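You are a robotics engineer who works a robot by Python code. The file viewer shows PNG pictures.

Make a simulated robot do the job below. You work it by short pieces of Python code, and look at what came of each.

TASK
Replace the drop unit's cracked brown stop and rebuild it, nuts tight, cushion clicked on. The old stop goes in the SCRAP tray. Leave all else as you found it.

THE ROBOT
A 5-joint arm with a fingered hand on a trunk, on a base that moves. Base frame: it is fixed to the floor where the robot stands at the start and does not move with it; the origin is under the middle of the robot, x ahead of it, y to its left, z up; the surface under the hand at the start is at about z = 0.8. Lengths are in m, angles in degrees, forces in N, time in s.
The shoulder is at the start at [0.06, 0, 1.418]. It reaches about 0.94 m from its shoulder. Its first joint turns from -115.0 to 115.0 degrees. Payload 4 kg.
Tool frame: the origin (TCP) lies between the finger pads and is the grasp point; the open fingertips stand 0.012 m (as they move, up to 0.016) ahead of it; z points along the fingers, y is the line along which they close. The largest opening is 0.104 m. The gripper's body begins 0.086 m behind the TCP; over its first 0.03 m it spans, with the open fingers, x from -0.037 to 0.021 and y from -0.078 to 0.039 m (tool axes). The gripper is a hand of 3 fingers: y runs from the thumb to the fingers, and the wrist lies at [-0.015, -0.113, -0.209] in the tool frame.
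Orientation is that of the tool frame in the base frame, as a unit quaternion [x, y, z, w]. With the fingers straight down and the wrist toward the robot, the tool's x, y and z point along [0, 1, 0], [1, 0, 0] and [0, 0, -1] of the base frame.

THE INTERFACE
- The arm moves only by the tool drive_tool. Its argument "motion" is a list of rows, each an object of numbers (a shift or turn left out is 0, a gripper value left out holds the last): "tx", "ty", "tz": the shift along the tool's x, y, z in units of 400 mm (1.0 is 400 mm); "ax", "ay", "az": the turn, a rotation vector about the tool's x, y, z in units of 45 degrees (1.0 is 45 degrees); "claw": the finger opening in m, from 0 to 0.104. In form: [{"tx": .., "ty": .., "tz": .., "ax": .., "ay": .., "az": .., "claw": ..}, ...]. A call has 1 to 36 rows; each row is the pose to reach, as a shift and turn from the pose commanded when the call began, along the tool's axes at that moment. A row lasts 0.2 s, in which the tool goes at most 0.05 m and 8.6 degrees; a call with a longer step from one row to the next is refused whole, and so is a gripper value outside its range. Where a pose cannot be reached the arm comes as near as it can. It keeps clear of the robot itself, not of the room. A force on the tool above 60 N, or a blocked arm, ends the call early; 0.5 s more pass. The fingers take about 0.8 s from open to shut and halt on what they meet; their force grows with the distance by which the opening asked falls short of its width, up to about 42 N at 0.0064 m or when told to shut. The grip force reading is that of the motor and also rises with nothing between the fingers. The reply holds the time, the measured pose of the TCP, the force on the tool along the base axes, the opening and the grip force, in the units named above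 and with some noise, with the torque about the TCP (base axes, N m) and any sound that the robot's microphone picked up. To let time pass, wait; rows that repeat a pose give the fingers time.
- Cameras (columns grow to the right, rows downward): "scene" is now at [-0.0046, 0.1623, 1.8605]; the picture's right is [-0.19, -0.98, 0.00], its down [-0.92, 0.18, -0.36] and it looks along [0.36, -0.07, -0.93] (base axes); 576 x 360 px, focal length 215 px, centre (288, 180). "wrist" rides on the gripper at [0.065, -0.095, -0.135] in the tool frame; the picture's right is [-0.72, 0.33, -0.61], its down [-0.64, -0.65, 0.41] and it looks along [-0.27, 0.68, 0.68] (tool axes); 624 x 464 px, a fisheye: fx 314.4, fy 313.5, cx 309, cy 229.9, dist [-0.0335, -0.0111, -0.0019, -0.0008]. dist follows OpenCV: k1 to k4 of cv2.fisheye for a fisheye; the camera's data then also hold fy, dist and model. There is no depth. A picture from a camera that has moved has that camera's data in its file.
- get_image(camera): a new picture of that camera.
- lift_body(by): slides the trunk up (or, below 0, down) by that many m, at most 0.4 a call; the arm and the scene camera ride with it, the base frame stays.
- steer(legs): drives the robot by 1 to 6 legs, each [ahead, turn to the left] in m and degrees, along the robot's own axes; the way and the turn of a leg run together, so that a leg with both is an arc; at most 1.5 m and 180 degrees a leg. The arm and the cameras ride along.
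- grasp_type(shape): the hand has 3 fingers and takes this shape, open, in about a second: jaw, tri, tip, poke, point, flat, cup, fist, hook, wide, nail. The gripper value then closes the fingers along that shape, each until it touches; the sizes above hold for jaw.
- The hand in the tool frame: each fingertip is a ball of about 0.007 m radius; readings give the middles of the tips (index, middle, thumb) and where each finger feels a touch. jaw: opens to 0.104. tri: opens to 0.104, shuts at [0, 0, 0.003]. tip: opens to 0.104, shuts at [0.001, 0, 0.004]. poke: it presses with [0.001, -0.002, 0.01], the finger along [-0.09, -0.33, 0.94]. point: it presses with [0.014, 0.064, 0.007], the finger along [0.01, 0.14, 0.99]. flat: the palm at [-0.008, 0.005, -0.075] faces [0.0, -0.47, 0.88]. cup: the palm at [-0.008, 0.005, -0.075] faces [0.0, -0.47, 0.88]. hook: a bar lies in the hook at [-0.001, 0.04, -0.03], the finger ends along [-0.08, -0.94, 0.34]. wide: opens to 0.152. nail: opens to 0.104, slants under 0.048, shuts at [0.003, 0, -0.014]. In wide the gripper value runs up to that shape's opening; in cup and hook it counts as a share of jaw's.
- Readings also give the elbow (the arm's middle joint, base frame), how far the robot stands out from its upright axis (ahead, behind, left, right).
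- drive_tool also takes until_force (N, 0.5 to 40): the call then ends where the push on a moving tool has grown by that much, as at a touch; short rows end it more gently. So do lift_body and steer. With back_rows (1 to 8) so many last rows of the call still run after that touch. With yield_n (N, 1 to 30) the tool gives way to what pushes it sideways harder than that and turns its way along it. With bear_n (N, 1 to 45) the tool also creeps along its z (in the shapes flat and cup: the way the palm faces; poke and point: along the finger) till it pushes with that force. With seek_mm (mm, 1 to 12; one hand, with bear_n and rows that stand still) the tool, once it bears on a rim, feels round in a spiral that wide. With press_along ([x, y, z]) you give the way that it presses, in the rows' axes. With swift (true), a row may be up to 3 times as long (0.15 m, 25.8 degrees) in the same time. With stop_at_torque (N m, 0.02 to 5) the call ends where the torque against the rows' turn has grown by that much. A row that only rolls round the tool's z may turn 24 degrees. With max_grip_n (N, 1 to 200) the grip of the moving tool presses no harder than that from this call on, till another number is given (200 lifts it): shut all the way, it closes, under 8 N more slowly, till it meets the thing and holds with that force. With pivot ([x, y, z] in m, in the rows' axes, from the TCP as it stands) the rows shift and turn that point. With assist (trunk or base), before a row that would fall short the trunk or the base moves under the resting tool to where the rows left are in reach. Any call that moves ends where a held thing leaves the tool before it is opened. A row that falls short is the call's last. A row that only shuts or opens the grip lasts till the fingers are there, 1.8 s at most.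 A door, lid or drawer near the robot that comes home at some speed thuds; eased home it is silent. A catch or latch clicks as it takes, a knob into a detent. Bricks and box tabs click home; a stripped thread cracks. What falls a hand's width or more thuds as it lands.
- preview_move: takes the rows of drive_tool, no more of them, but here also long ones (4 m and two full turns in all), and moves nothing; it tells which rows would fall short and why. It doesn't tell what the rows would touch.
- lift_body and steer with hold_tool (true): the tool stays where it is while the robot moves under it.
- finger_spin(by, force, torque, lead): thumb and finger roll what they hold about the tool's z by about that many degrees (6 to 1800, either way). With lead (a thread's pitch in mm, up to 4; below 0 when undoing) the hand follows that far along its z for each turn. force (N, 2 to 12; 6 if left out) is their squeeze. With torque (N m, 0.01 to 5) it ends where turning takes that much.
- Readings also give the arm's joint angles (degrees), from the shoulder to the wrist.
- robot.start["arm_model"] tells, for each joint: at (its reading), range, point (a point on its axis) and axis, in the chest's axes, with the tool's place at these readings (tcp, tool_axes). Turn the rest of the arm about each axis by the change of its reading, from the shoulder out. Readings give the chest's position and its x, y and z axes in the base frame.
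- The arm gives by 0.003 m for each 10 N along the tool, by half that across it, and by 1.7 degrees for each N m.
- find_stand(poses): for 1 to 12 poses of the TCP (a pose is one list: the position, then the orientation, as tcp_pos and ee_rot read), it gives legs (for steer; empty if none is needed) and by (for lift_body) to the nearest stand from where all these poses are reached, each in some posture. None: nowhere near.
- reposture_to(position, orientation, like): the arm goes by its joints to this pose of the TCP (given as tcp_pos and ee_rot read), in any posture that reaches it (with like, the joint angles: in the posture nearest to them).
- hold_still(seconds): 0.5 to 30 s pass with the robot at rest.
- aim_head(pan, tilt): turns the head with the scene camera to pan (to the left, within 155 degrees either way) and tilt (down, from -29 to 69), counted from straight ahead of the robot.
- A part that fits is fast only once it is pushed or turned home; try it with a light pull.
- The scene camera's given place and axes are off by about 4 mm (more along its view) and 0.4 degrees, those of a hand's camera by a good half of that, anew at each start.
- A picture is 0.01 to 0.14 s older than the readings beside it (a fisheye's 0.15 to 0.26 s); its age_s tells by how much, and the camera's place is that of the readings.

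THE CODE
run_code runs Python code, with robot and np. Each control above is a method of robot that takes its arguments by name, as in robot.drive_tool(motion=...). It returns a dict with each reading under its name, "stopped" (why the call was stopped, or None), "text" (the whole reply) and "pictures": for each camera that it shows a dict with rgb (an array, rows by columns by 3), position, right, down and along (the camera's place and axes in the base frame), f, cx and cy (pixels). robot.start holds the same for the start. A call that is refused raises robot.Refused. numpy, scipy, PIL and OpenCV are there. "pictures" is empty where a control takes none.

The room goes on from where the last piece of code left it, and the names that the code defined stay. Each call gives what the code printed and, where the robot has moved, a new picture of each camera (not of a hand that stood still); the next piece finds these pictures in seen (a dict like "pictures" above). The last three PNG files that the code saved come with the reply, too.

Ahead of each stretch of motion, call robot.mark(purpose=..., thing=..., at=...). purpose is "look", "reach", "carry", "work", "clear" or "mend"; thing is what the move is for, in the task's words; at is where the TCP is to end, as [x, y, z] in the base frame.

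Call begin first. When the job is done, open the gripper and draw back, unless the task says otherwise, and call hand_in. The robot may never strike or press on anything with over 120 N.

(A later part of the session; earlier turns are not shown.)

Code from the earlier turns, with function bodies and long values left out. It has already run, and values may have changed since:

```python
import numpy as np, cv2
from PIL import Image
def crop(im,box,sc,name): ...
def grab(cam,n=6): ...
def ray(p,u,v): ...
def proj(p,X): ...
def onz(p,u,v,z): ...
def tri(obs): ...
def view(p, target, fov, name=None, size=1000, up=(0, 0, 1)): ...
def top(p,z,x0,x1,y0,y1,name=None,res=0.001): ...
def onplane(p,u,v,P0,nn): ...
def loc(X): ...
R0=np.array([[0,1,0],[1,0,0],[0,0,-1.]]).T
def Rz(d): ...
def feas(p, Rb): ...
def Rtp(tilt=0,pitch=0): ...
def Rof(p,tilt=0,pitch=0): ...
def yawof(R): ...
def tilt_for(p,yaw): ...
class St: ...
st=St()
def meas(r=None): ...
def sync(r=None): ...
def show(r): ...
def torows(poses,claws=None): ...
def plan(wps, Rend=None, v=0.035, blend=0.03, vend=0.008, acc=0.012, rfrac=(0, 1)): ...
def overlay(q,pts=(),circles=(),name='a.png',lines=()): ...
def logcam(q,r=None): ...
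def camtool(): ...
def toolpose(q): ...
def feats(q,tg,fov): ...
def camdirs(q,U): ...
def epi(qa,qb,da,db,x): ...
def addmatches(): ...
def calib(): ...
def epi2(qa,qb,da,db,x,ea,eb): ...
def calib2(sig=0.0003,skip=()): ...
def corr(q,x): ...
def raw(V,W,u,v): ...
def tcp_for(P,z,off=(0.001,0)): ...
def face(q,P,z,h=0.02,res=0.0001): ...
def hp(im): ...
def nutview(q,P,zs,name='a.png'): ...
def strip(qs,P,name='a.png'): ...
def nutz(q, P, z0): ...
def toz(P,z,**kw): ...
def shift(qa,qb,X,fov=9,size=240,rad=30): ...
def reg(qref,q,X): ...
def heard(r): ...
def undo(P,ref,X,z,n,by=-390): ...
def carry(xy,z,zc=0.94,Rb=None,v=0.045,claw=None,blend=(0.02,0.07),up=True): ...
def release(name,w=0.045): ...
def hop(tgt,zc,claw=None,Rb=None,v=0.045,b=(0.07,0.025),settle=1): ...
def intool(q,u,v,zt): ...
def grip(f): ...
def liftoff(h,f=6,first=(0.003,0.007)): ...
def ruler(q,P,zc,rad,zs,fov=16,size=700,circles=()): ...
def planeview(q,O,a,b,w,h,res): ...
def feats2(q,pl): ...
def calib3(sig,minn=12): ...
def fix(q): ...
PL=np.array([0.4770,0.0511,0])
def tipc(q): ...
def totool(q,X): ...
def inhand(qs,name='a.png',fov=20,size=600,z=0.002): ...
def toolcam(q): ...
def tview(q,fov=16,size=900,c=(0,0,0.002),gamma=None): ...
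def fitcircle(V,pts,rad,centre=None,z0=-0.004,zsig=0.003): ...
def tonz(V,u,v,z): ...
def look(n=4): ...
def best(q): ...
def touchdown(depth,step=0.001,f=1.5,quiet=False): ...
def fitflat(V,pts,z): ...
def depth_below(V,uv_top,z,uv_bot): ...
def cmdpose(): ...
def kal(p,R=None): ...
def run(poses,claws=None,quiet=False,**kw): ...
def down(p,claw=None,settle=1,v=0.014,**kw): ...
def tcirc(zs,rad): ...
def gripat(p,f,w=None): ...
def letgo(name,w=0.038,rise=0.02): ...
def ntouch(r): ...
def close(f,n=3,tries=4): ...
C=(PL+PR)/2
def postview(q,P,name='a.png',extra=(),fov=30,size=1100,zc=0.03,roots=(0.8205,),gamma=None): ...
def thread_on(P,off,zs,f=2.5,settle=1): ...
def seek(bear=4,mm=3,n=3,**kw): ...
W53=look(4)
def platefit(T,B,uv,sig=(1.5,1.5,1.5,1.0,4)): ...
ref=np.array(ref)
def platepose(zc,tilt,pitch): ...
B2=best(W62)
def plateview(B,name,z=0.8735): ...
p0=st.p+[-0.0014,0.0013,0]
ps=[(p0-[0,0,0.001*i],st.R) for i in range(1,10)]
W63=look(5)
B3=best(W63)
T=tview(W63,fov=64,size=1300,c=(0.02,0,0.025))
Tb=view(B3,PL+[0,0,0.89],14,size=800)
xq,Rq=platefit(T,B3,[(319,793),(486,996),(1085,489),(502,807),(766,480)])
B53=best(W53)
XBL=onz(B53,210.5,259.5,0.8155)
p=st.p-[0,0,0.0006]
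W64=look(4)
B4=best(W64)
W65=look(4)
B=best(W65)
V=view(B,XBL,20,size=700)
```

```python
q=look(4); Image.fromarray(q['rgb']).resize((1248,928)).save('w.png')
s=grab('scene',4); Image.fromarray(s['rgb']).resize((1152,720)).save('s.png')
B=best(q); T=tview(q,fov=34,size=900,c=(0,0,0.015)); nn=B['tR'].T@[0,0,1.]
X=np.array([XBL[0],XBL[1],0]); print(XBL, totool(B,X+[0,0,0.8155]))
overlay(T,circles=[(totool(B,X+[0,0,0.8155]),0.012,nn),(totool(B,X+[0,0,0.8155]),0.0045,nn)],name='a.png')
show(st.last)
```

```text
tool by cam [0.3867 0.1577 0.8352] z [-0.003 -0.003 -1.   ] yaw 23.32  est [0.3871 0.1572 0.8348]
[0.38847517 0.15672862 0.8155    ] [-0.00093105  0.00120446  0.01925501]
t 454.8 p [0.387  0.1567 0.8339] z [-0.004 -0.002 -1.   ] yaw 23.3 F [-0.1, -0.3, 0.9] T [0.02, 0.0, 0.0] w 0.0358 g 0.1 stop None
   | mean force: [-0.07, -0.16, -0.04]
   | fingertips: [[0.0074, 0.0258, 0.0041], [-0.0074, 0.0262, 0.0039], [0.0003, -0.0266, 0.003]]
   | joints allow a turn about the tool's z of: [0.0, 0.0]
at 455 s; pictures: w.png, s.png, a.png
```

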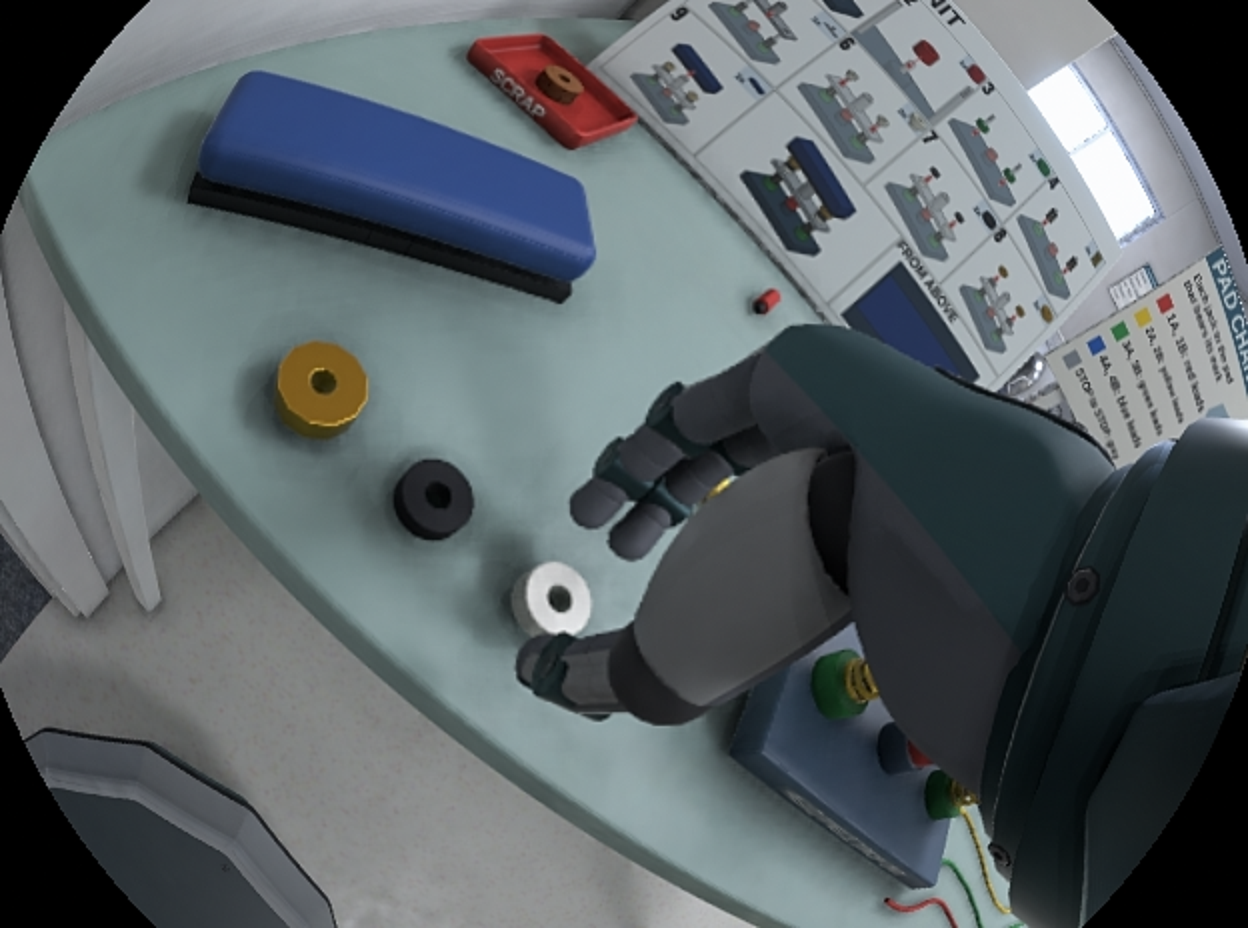

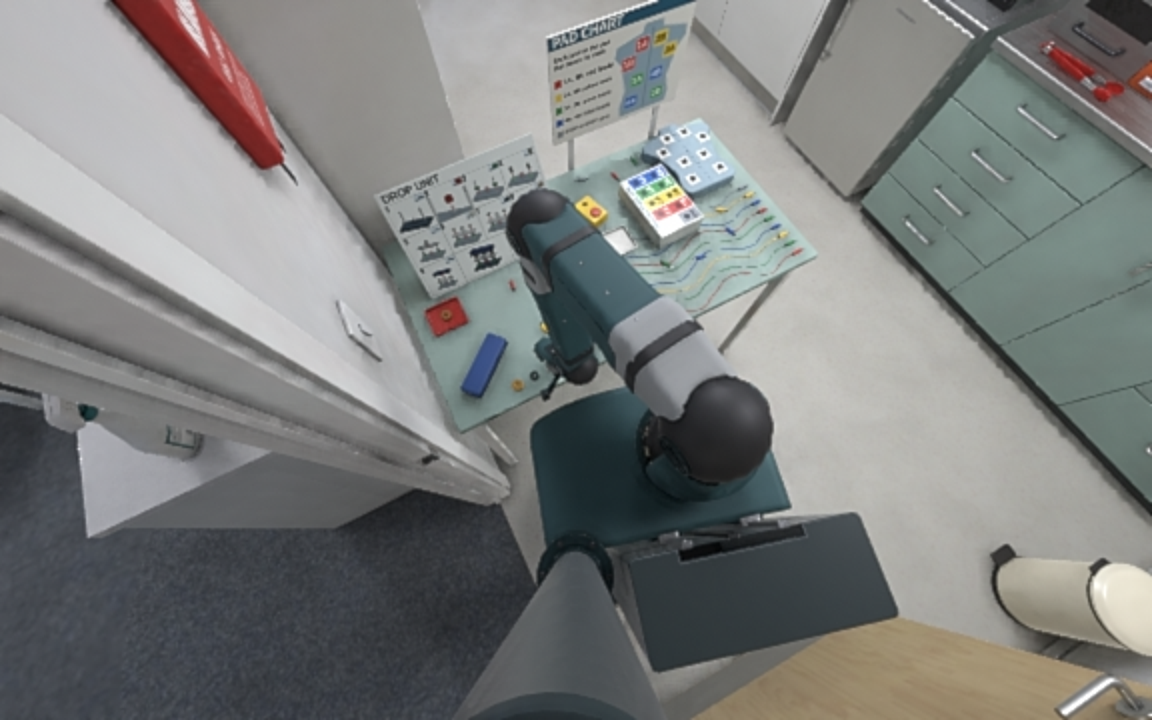

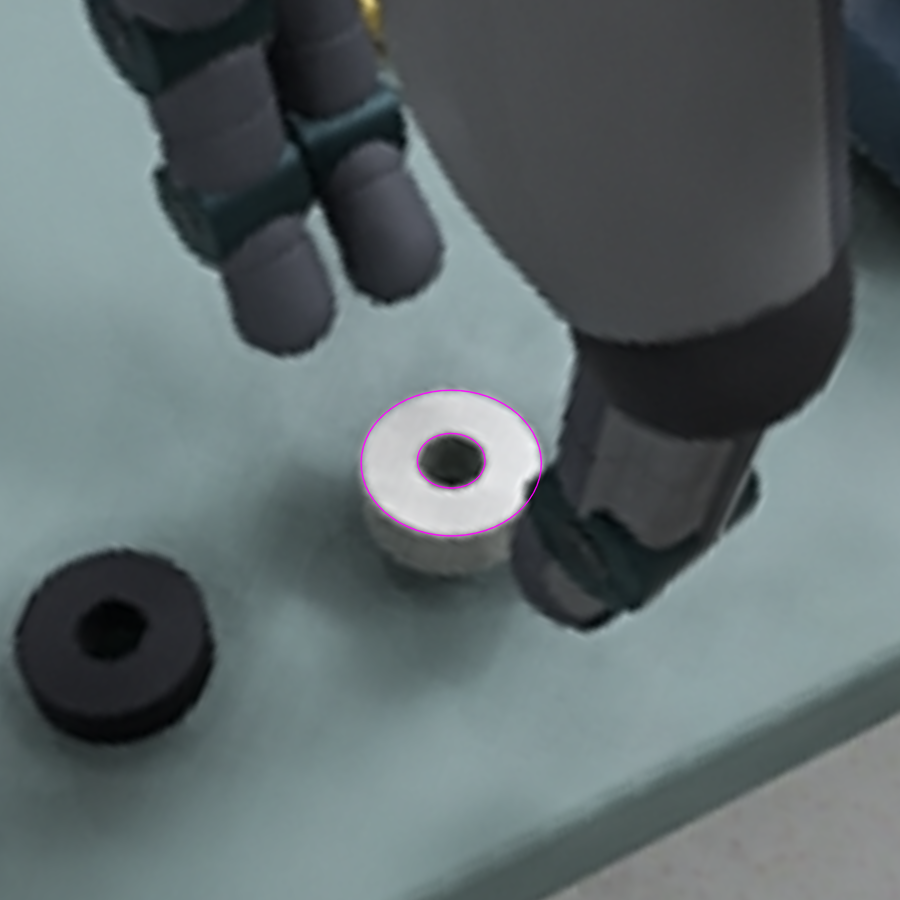

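```python
tg=tcp_for(XBL,0.8176,off=(0,-0.0005)); print(tg)
robot.mark(purpose='reach',thing='left bush',at=[float(v) for v in tg])
r=down(tg,0.036,settle=1)
r=close(6)
q=look(4); B=best(q); T=tview(q,fov=22,size=900,c=(0,0,0.004)); nn=B['tR'].T@[0,0,1.]
overlay(T,circles=[(np.array([0,0,0.002]),0.012,nn),(np.array([0,0,0.002]),0.0045,nn)],name='a.png')
```

```text
[0.38893498 0.15692502 0.8176    ]
t 455.9 p [0.3897 0.1565 0.8183] z [-0.004 -0.002 -1.   ] yaw 23.2 F [-0.6, -0.2, -0.1] T [0.03, 0.02, 0.03] w 0.0346 g 0.2 stop None
   | fingertips: [[0.0082, 0.0248, 0.0045], [-0.0091, 0.0245, 0.0043], [0.0002, -0.0257, 0.0029]]
   | joints allow a turn about the tool's z of: [0.0, 0.0]
   err mm [ 0.8 -0.4  0.7] est [0.3893 0.1567 0.8179]
t 457.1 p [0.3897 0.1566 0.8182] z [-0.004 -0.002 -1.   ] yaw 23.2 F [0.4, 0.0, 1.4] T [0.0, 0.01, 0.04] w 0.0166 g 5.6 stop None
   | mean force: [0.1, -0.14, 0.02]
   | fingertips: [[0.0094, 0.0124, 0.0039], [-0.0081, 0.0154, 0.0029], [-0.0002, -0.0176, 0.0031]]
   | touch: [[0.0056, 0.007, 0.0047], [-0.0075, 0.0097, 0.0027], [-0.0012, -0.0118, 0.0035]]
   | joints allow a turn about the tool's z of: [0.0, 0.0]
tool by cam [0.3898 0.1566 0.8195] z [-0.003 -0.001 -1.   ] yaw 23.24  est [0.3894 0.1567 0.8184]
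at 457 s; pictures: scene, wrist, a.png
```

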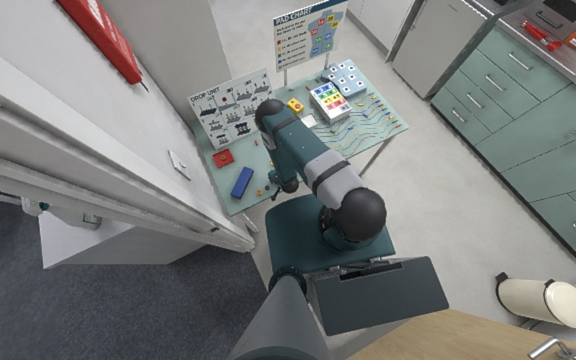

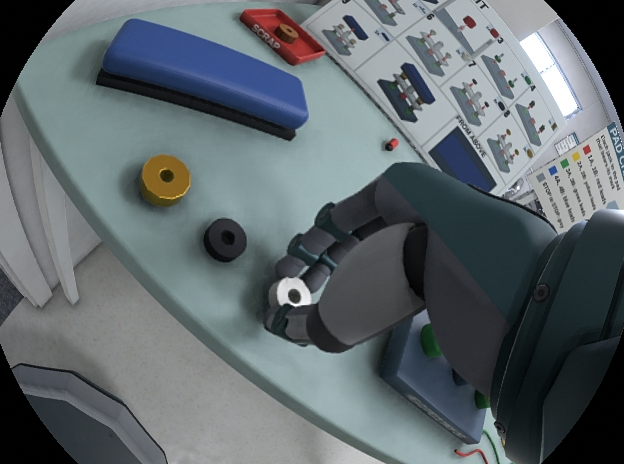

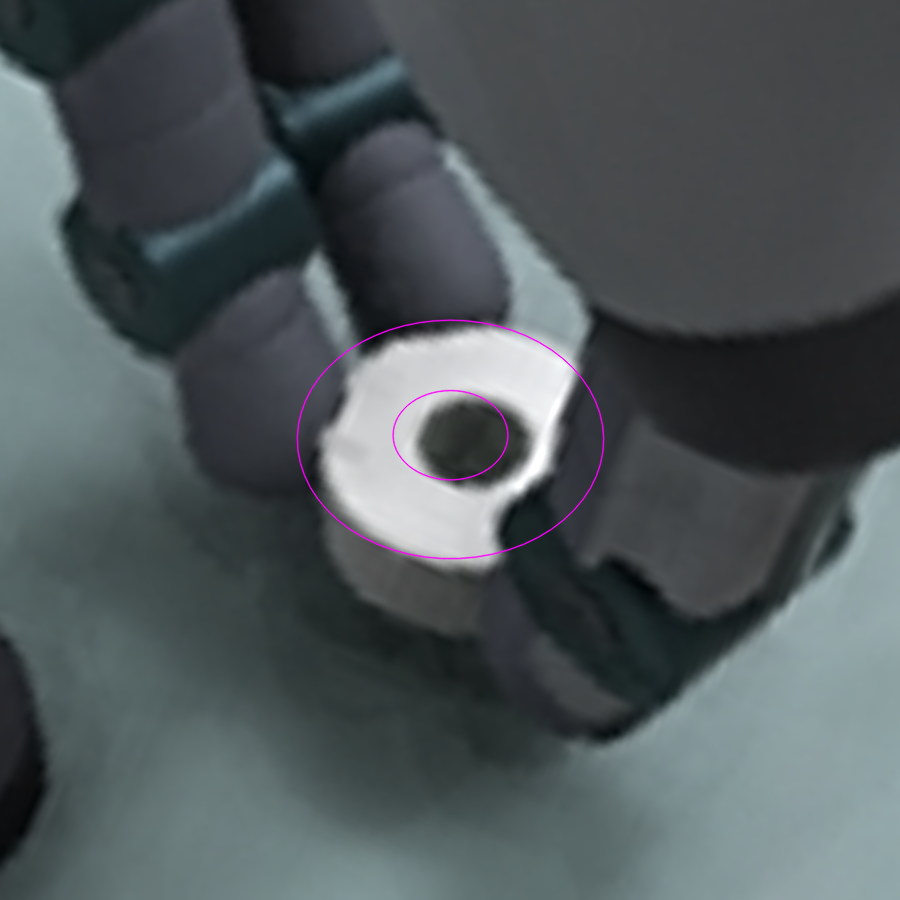

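```python
c=tonz(T,473,441,0.0028); print(c); off=(c[0],c[1])
tg=tcp_for(PL,0.9285,off=off)
robot.mark(purpose='carry',thing='left bush',at=[float(v) for v in tcp_for(PL,0.886,off=off)])
r=hop(tg,0.955,Rb=R0,v=0.035,b=(0.05,0.02),settle=2)
q=look(6); B=best(q); nn=B['tR'].T@[0,0,1.]
T,B=postview(q,PL,'a.png',extra=[(c,0.012,nn),(c,0.0045,nn)],fov=26,size=1100,zc=0.02,roots=(0.8735,))
print('post top in tool',totool(B,PL+[0,0,0.9063]))
```

```text
[-0.00146767 -0.00105904  0.0028    ]
t 459.8 p [0.4781 0.0523 0.9284] z [-0.003 -0.003 -1.   ] yaw 5.4 F [-0.5, 0.0, 0.4] T [-0.03, 0.02, 0.02] w 0.0162 g 5.5 stop None
   | mean force: [0.43, -0.42, -0.26]
   | fingertips: [[0.0094, 0.0124, 0.0039], [-0.0081, 0.0152, 0.0041], [0.0001, -0.0167, 0.0037]]
   | touch: [[0.0062, 0.0079, 0.0037], [-0.0067, 0.0097, 0.0042], [-0.0011, -0.0115, 0.0027]]
   | joints allow a turn about the tool's z of: [0.0, 0.0]
   err mm [ 0.2 -0.4 -0.1] est [0.4781 0.0524 0.9284]
tool by cam [0.4786 0.0518 0.9279] z [-0.003 -0.004 -1.   ] yaw 5.3  est [0.4783 0.0521 0.9282]
post top in tool [-0.00084661 -0.00129746  0.02192567]
at 460 s; pictures: scene, wrist, a.png
```

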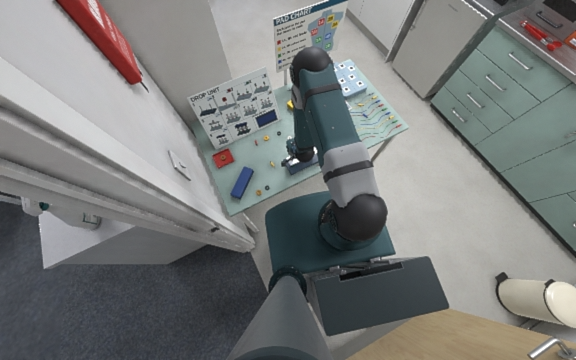

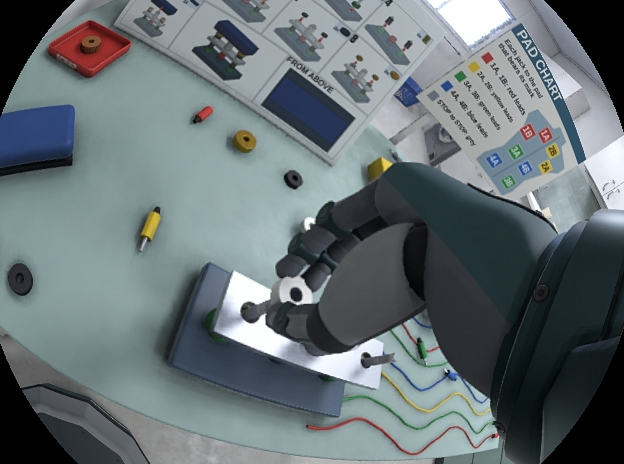

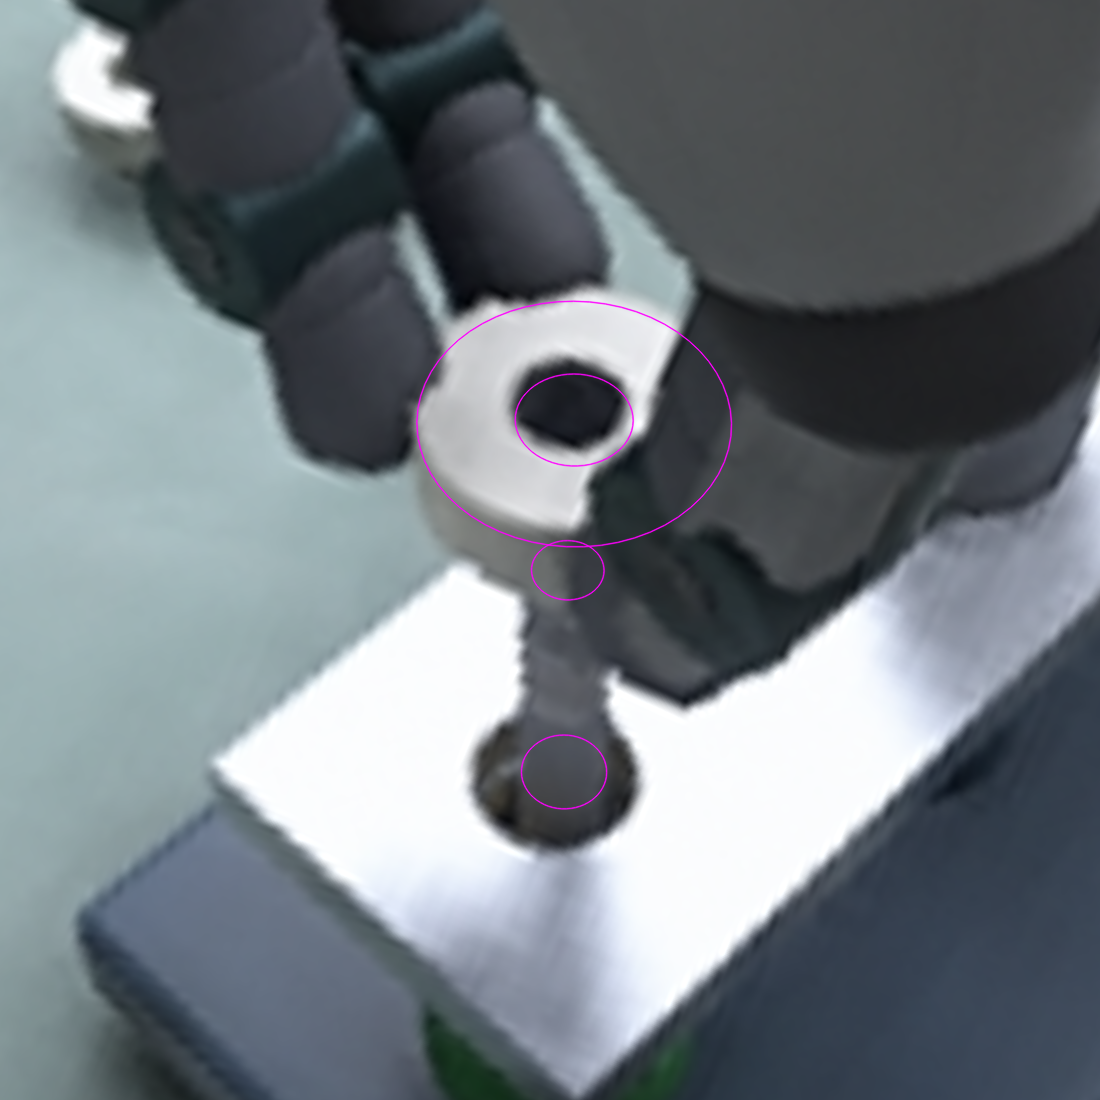

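```python
for z in (0.001,0.002,0.0028): print(z,np.round(tonz(T,570,403,z)*1000,1))
T2=tview(q,fov=13,size=1100,c=(0,0,0.008),gamma=(0.8,255))
c=tonz(T,570,403,0.002)
overlay(T2,circles=[(c,0.012,nn),(c,0.0045,nn),(c+0.008*nn*-1,0.012,nn),(c-0.0155*nn,0.007,nn)],name='a.png'); Image.fromarray(T2['rgb']).save('b.png')
```

```text
0.001 [-1.3 -0.8  1. ]
0.002 [-1.7 -0.2  2. ]
0.0028 [-2.1  0.4  2.8]
at 460 s; pictures: a.png, b.png
```

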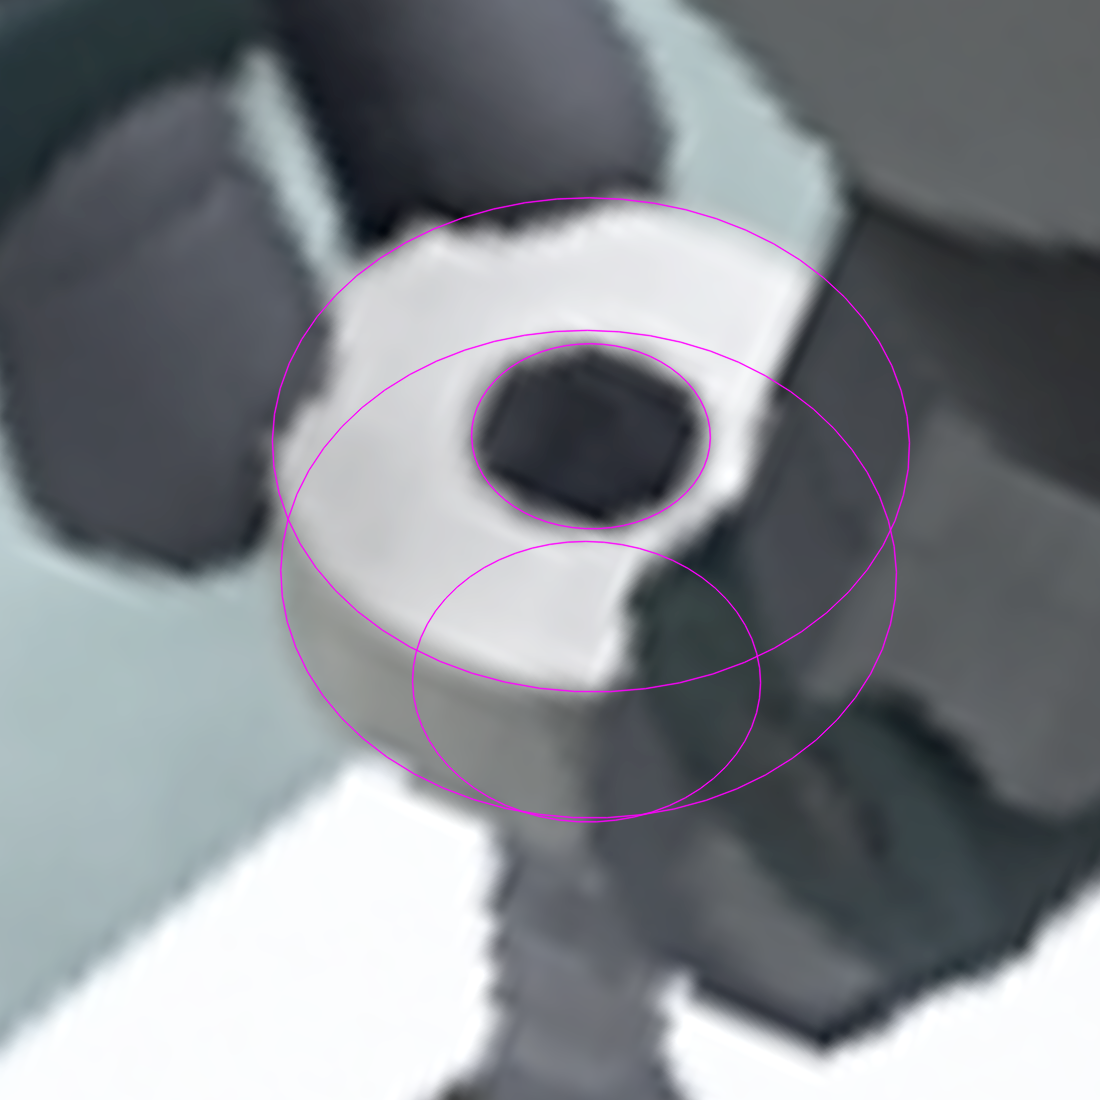

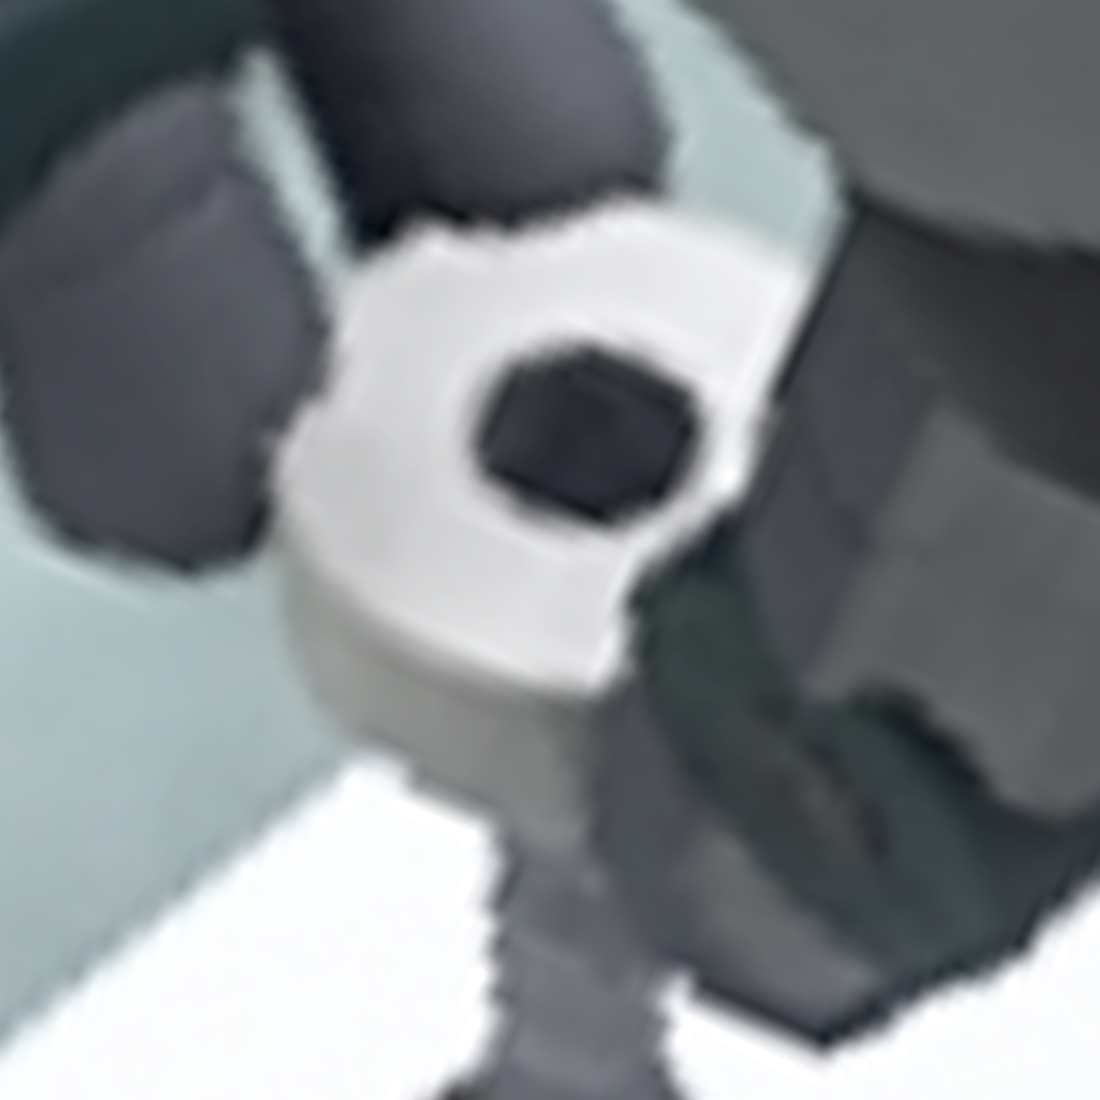

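```python
off=(-0.0016,-0.0004)
r=thread_on(PL,off,[0.9270,0.9255,0.924,0.9225,0.921,0.919,0.916,0.912,0.908],f=2.0,settle=1)
q=look(6); B=best(q); nn=B['tR'].T@[0,0,1.]
T,B=postview(q,PL,'a.png',extra=[(c,0.012,nn),(c,0.0045,nn)],fov=26,size=1100,zc=0.015,roots=(0.8735,))
print('post top in tool',totool(B,PL+[0,0,0.9063]))
```

```text
t 462.2 p [0.4775 0.0531 0.9131] z [-0.003 -0.003 -1.   ] yaw 5.4 F [-1.5, -1.7, -0.7] T [0.01, 0.01, -0.03] w 0.0161 g 6.4 stop stopped in row 9: the force on the tool changed by as much as was asked; the commanded pose now lies on the row's line, as far along as the tool got
   | fingertips: [[0.0094, 0.0124, 0.0039], [-0.0083, 0.0147, 0.0031], [0.0013, -0.0169, 0.0037]]
   | touch: [[0.0061, 0.0071, 0.0032], [-0.0064, 0.0101, 0.0028], [-0.0004, -0.0118, 0.0028]]
   | joints allow a turn about the tool's z of: [0.0, 0.0]
   | stopped in row 9: the force on the tool changed by as much as was asked; the commanded pose now lies on the row's line, as far along as the tool got
   err mm [0.2 0.4 5.1] est [0.4773 0.0527 0.9131]
tool by cam [0.4783 0.0545 0.9126] z [-0.003 -0.002 -1.   ] yaw 5.27  est [0.4777 0.0534 0.9127]
post top in tool [-0.00223671 -0.00087357  0.0063805 ]
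at 462 s; pictures: scene, wrist, a.png
```

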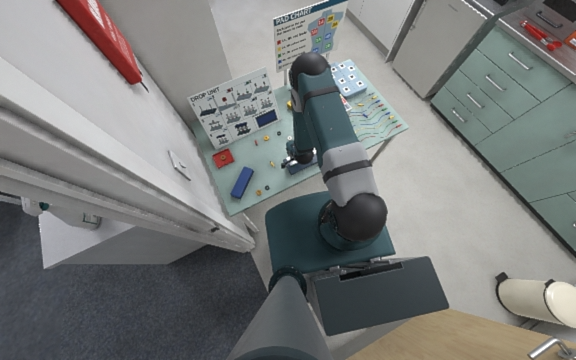

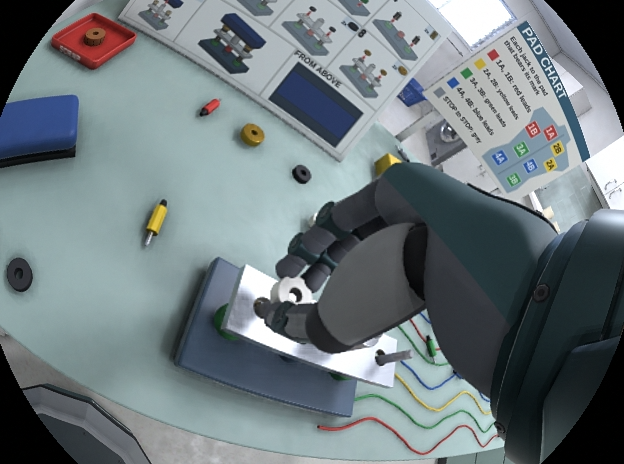

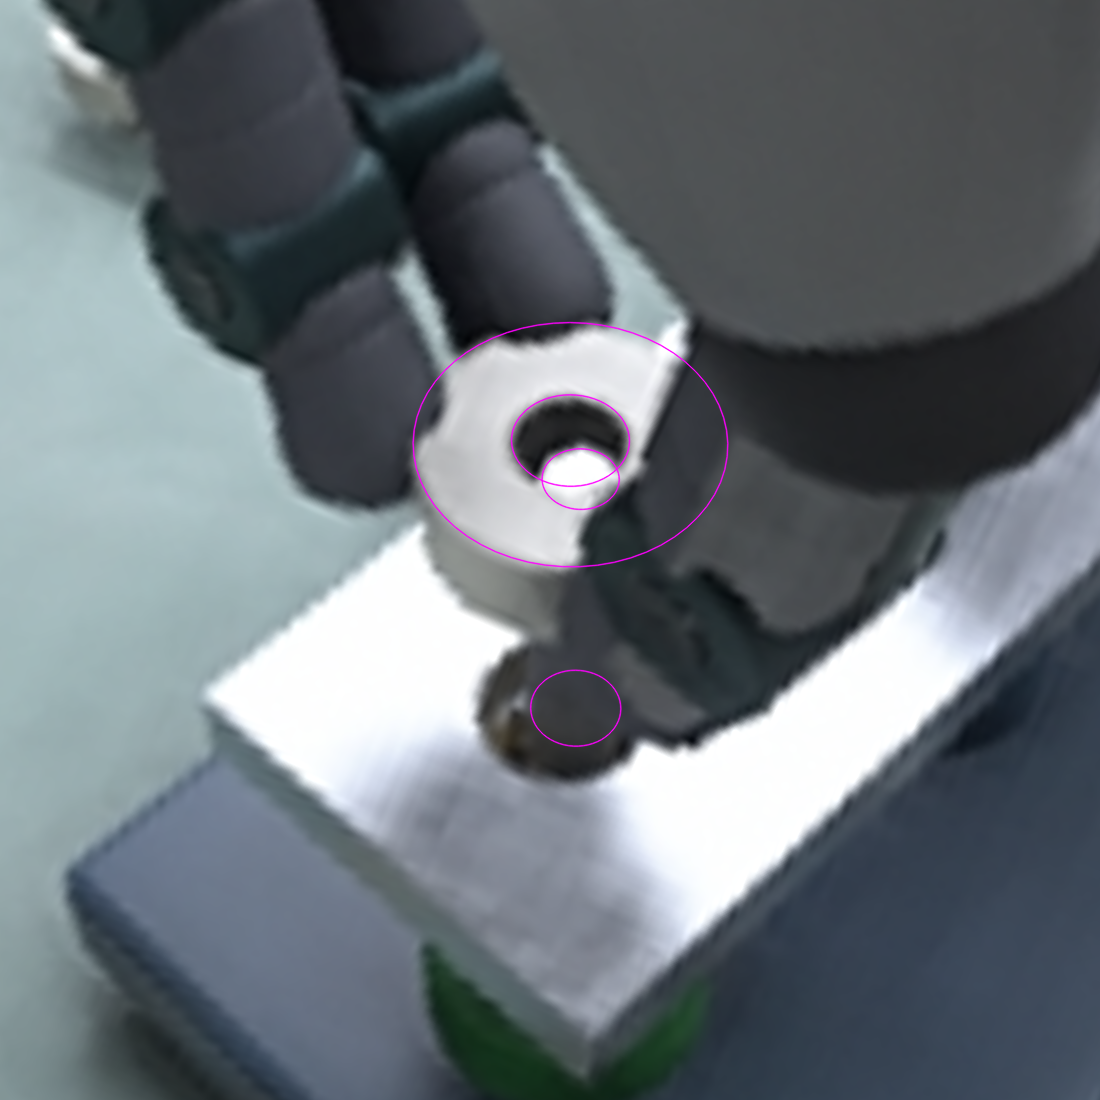

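```python
Pc=PL+np.array([-0.0003,-0.0005,0])
r=thread_on(Pc,off,[0.909,0.904,0.899,0.895,0.892,0.890,0.888,0.8865,0.8853],f=3.5,settle=1)
q=look(6); B=best(q); nn=B['tR'].T@[0,0,1.]
T,B=postview(q,PL,'a.png',extra=[(c,0.012,nn),(totool(B,PL+[0,0,0.8735]),0.012,nn),(totool(B,PL+[0,0,0.8815]),0.012,nn)],fov=26,size=1100,zc=0.005,roots=())
print('post top in tool',totool(B,PL+[0,0,0.9063]))
```

```text
t 464.3 p [0.4763 0.052  0.8924] z [-0.004 -0.004 -1.   ] yaw 5.3 F [0.3, -0.2, 2.6] T [-0.01, -0.01, 0.02] w 0.0154 g 5.8 stop stopped in row 8: the force on the tool changed by as much as was asked; the commanded pose now lies on the row's line, as far along as the tool got
   | fingertips: [[0.0094, 0.0124, 0.0039], [-0.0079, 0.0149, 0.0043], [0.0013, -0.0169, 0.0037]]
   | touch: [[0.0061, 0.0087, 0.0037], [-0.007, 0.0099, 0.0028], [-0.0002, -0.0105, 0.0029]]
   | joints allow a turn about the tool's z of: [0.0, 0.0]
   | stopped in row 8: the force on the tool changed by as much as was asked; the commanded pose now lies on the row's line, as far along as the tool got
   err mm [-0.7 -0.2  7.1] est [0.477  0.0522 0.8924]
tool by cam [0.4765 0.0518 0.8914] z [-0.005 -0.003 -1.   ] yaw 5.38  est [0.4768 0.0521 0.8915]
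post top in tool [-1.02540732e-03  6.61710878e-05 -1.47820858e-02]
at 464 s; pictures: scene, wrist, a.png
```

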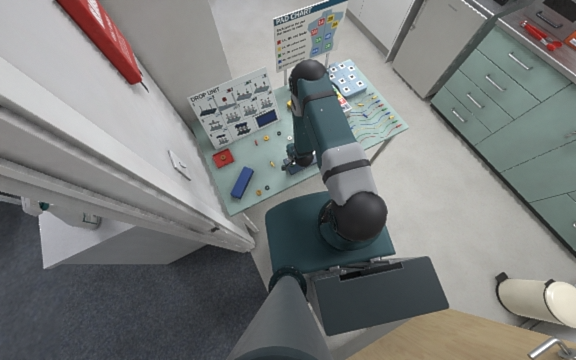

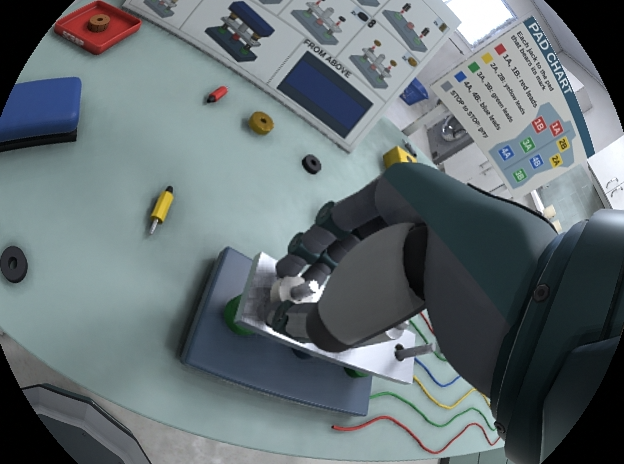

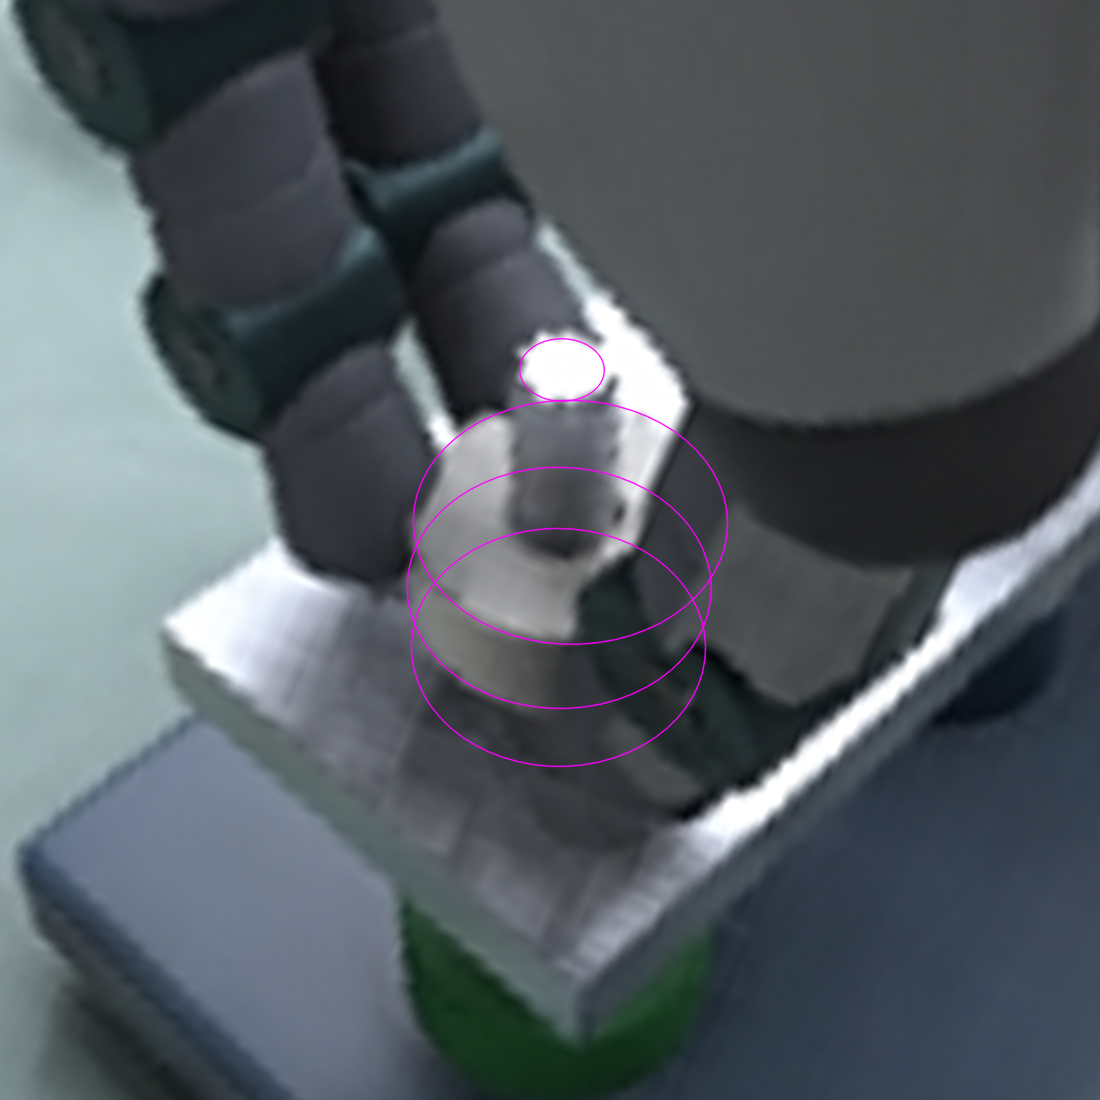

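```python
plateview(B,'b.png'); print(ref)
```

```text
[[ 0.4939831   0.07727245  0.87356347]
 [ 0.44763703  0.06440141  0.87354289]
 [ 0.49335457 -0.09154598  0.87343462]
 [ 0.47742048  0.05005117  0.87353887]]
at 464 s; pictures: b.png
```

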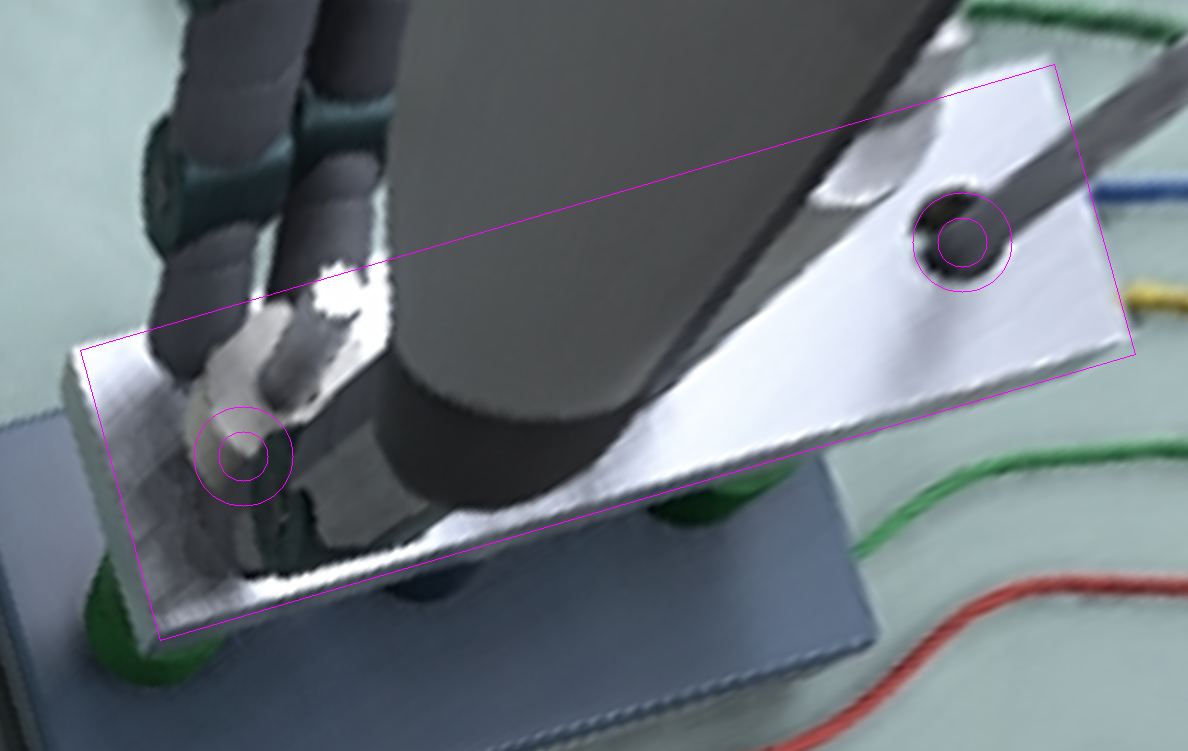

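```python
robot.mark(purpose='work',thing='left bush',at=[float(v) for v in st.p+[0.001,0.0013,-0.006]])
p0=st.p.copy(); d=np.array([0.0009,0.0013,0])
ps=[p0+d*0.5+[0,0,0.0010],p0+d+[0,0,0.0010]]+[p0+d+[0,0,-z] for z in (0,0.001,0.002,0.0035,0.005,0.0062,0.0062)]
r=run([(p,feas(p,st.R)) for p in ps],until_force=5)
q=look(6); B=best(q); nn=B['tR'].T@[0,0,1.]
T,B=postview(q,PL,'a.png',extra=[(c,0.012,nn),(totool(B,PL+[0,0,0.8735]),0.012,nn),(totool(B,PL+[0,0,0.8815]),0.012,nn)],fov=26,size=1100,zc=0.005,roots=())
print('post top in tool',totool(B,PL+[0,0,0.9063]))
```

```text
t 466.3 p [0.4771 0.0538 0.8902] z [-0.003 -0.003 -1.   ] yaw 5.4 F [0.0, 0.5, 1.4] T [0.0, 0.01, 0.02] w 0.0154 g 5.4 stop stopped in row 7: the force on the tool changed by as much as was asked; the commanded pose now lies on the row's line, as far along as the tool got
   | fingertips: [[0.0094, 0.0124, 0.0039], [-0.0084, 0.0157, 0.0044], [0.0002, -0.017, 0.0031]]
   | touch: [[0.0057, 0.0081, 0.0037], [-0.0076, 0.0113, 0.0035], [-0.0007, -0.0111, 0.0031]]
   | joints allow a turn about the tool's z of: [0.0, 0.0]
   | stopped in row 7: the force on the tool changed by as much as was asked; the commanded pose now lies on the row's line, as far along as the tool got
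   err mm [-0.6  0.4  4.9] est [0.4777 0.0534 0.8902]
tool by cam [0.4774 0.0528 0.8906] z [-0.002 -0.003 -1.   ] yaw 5.35  est [0.4776 0.0532 0.8906]
post top in tool [-0.00203767 -0.00078386 -0.01573712]
at 466 s; pictures: scene, wrist, a.png
```

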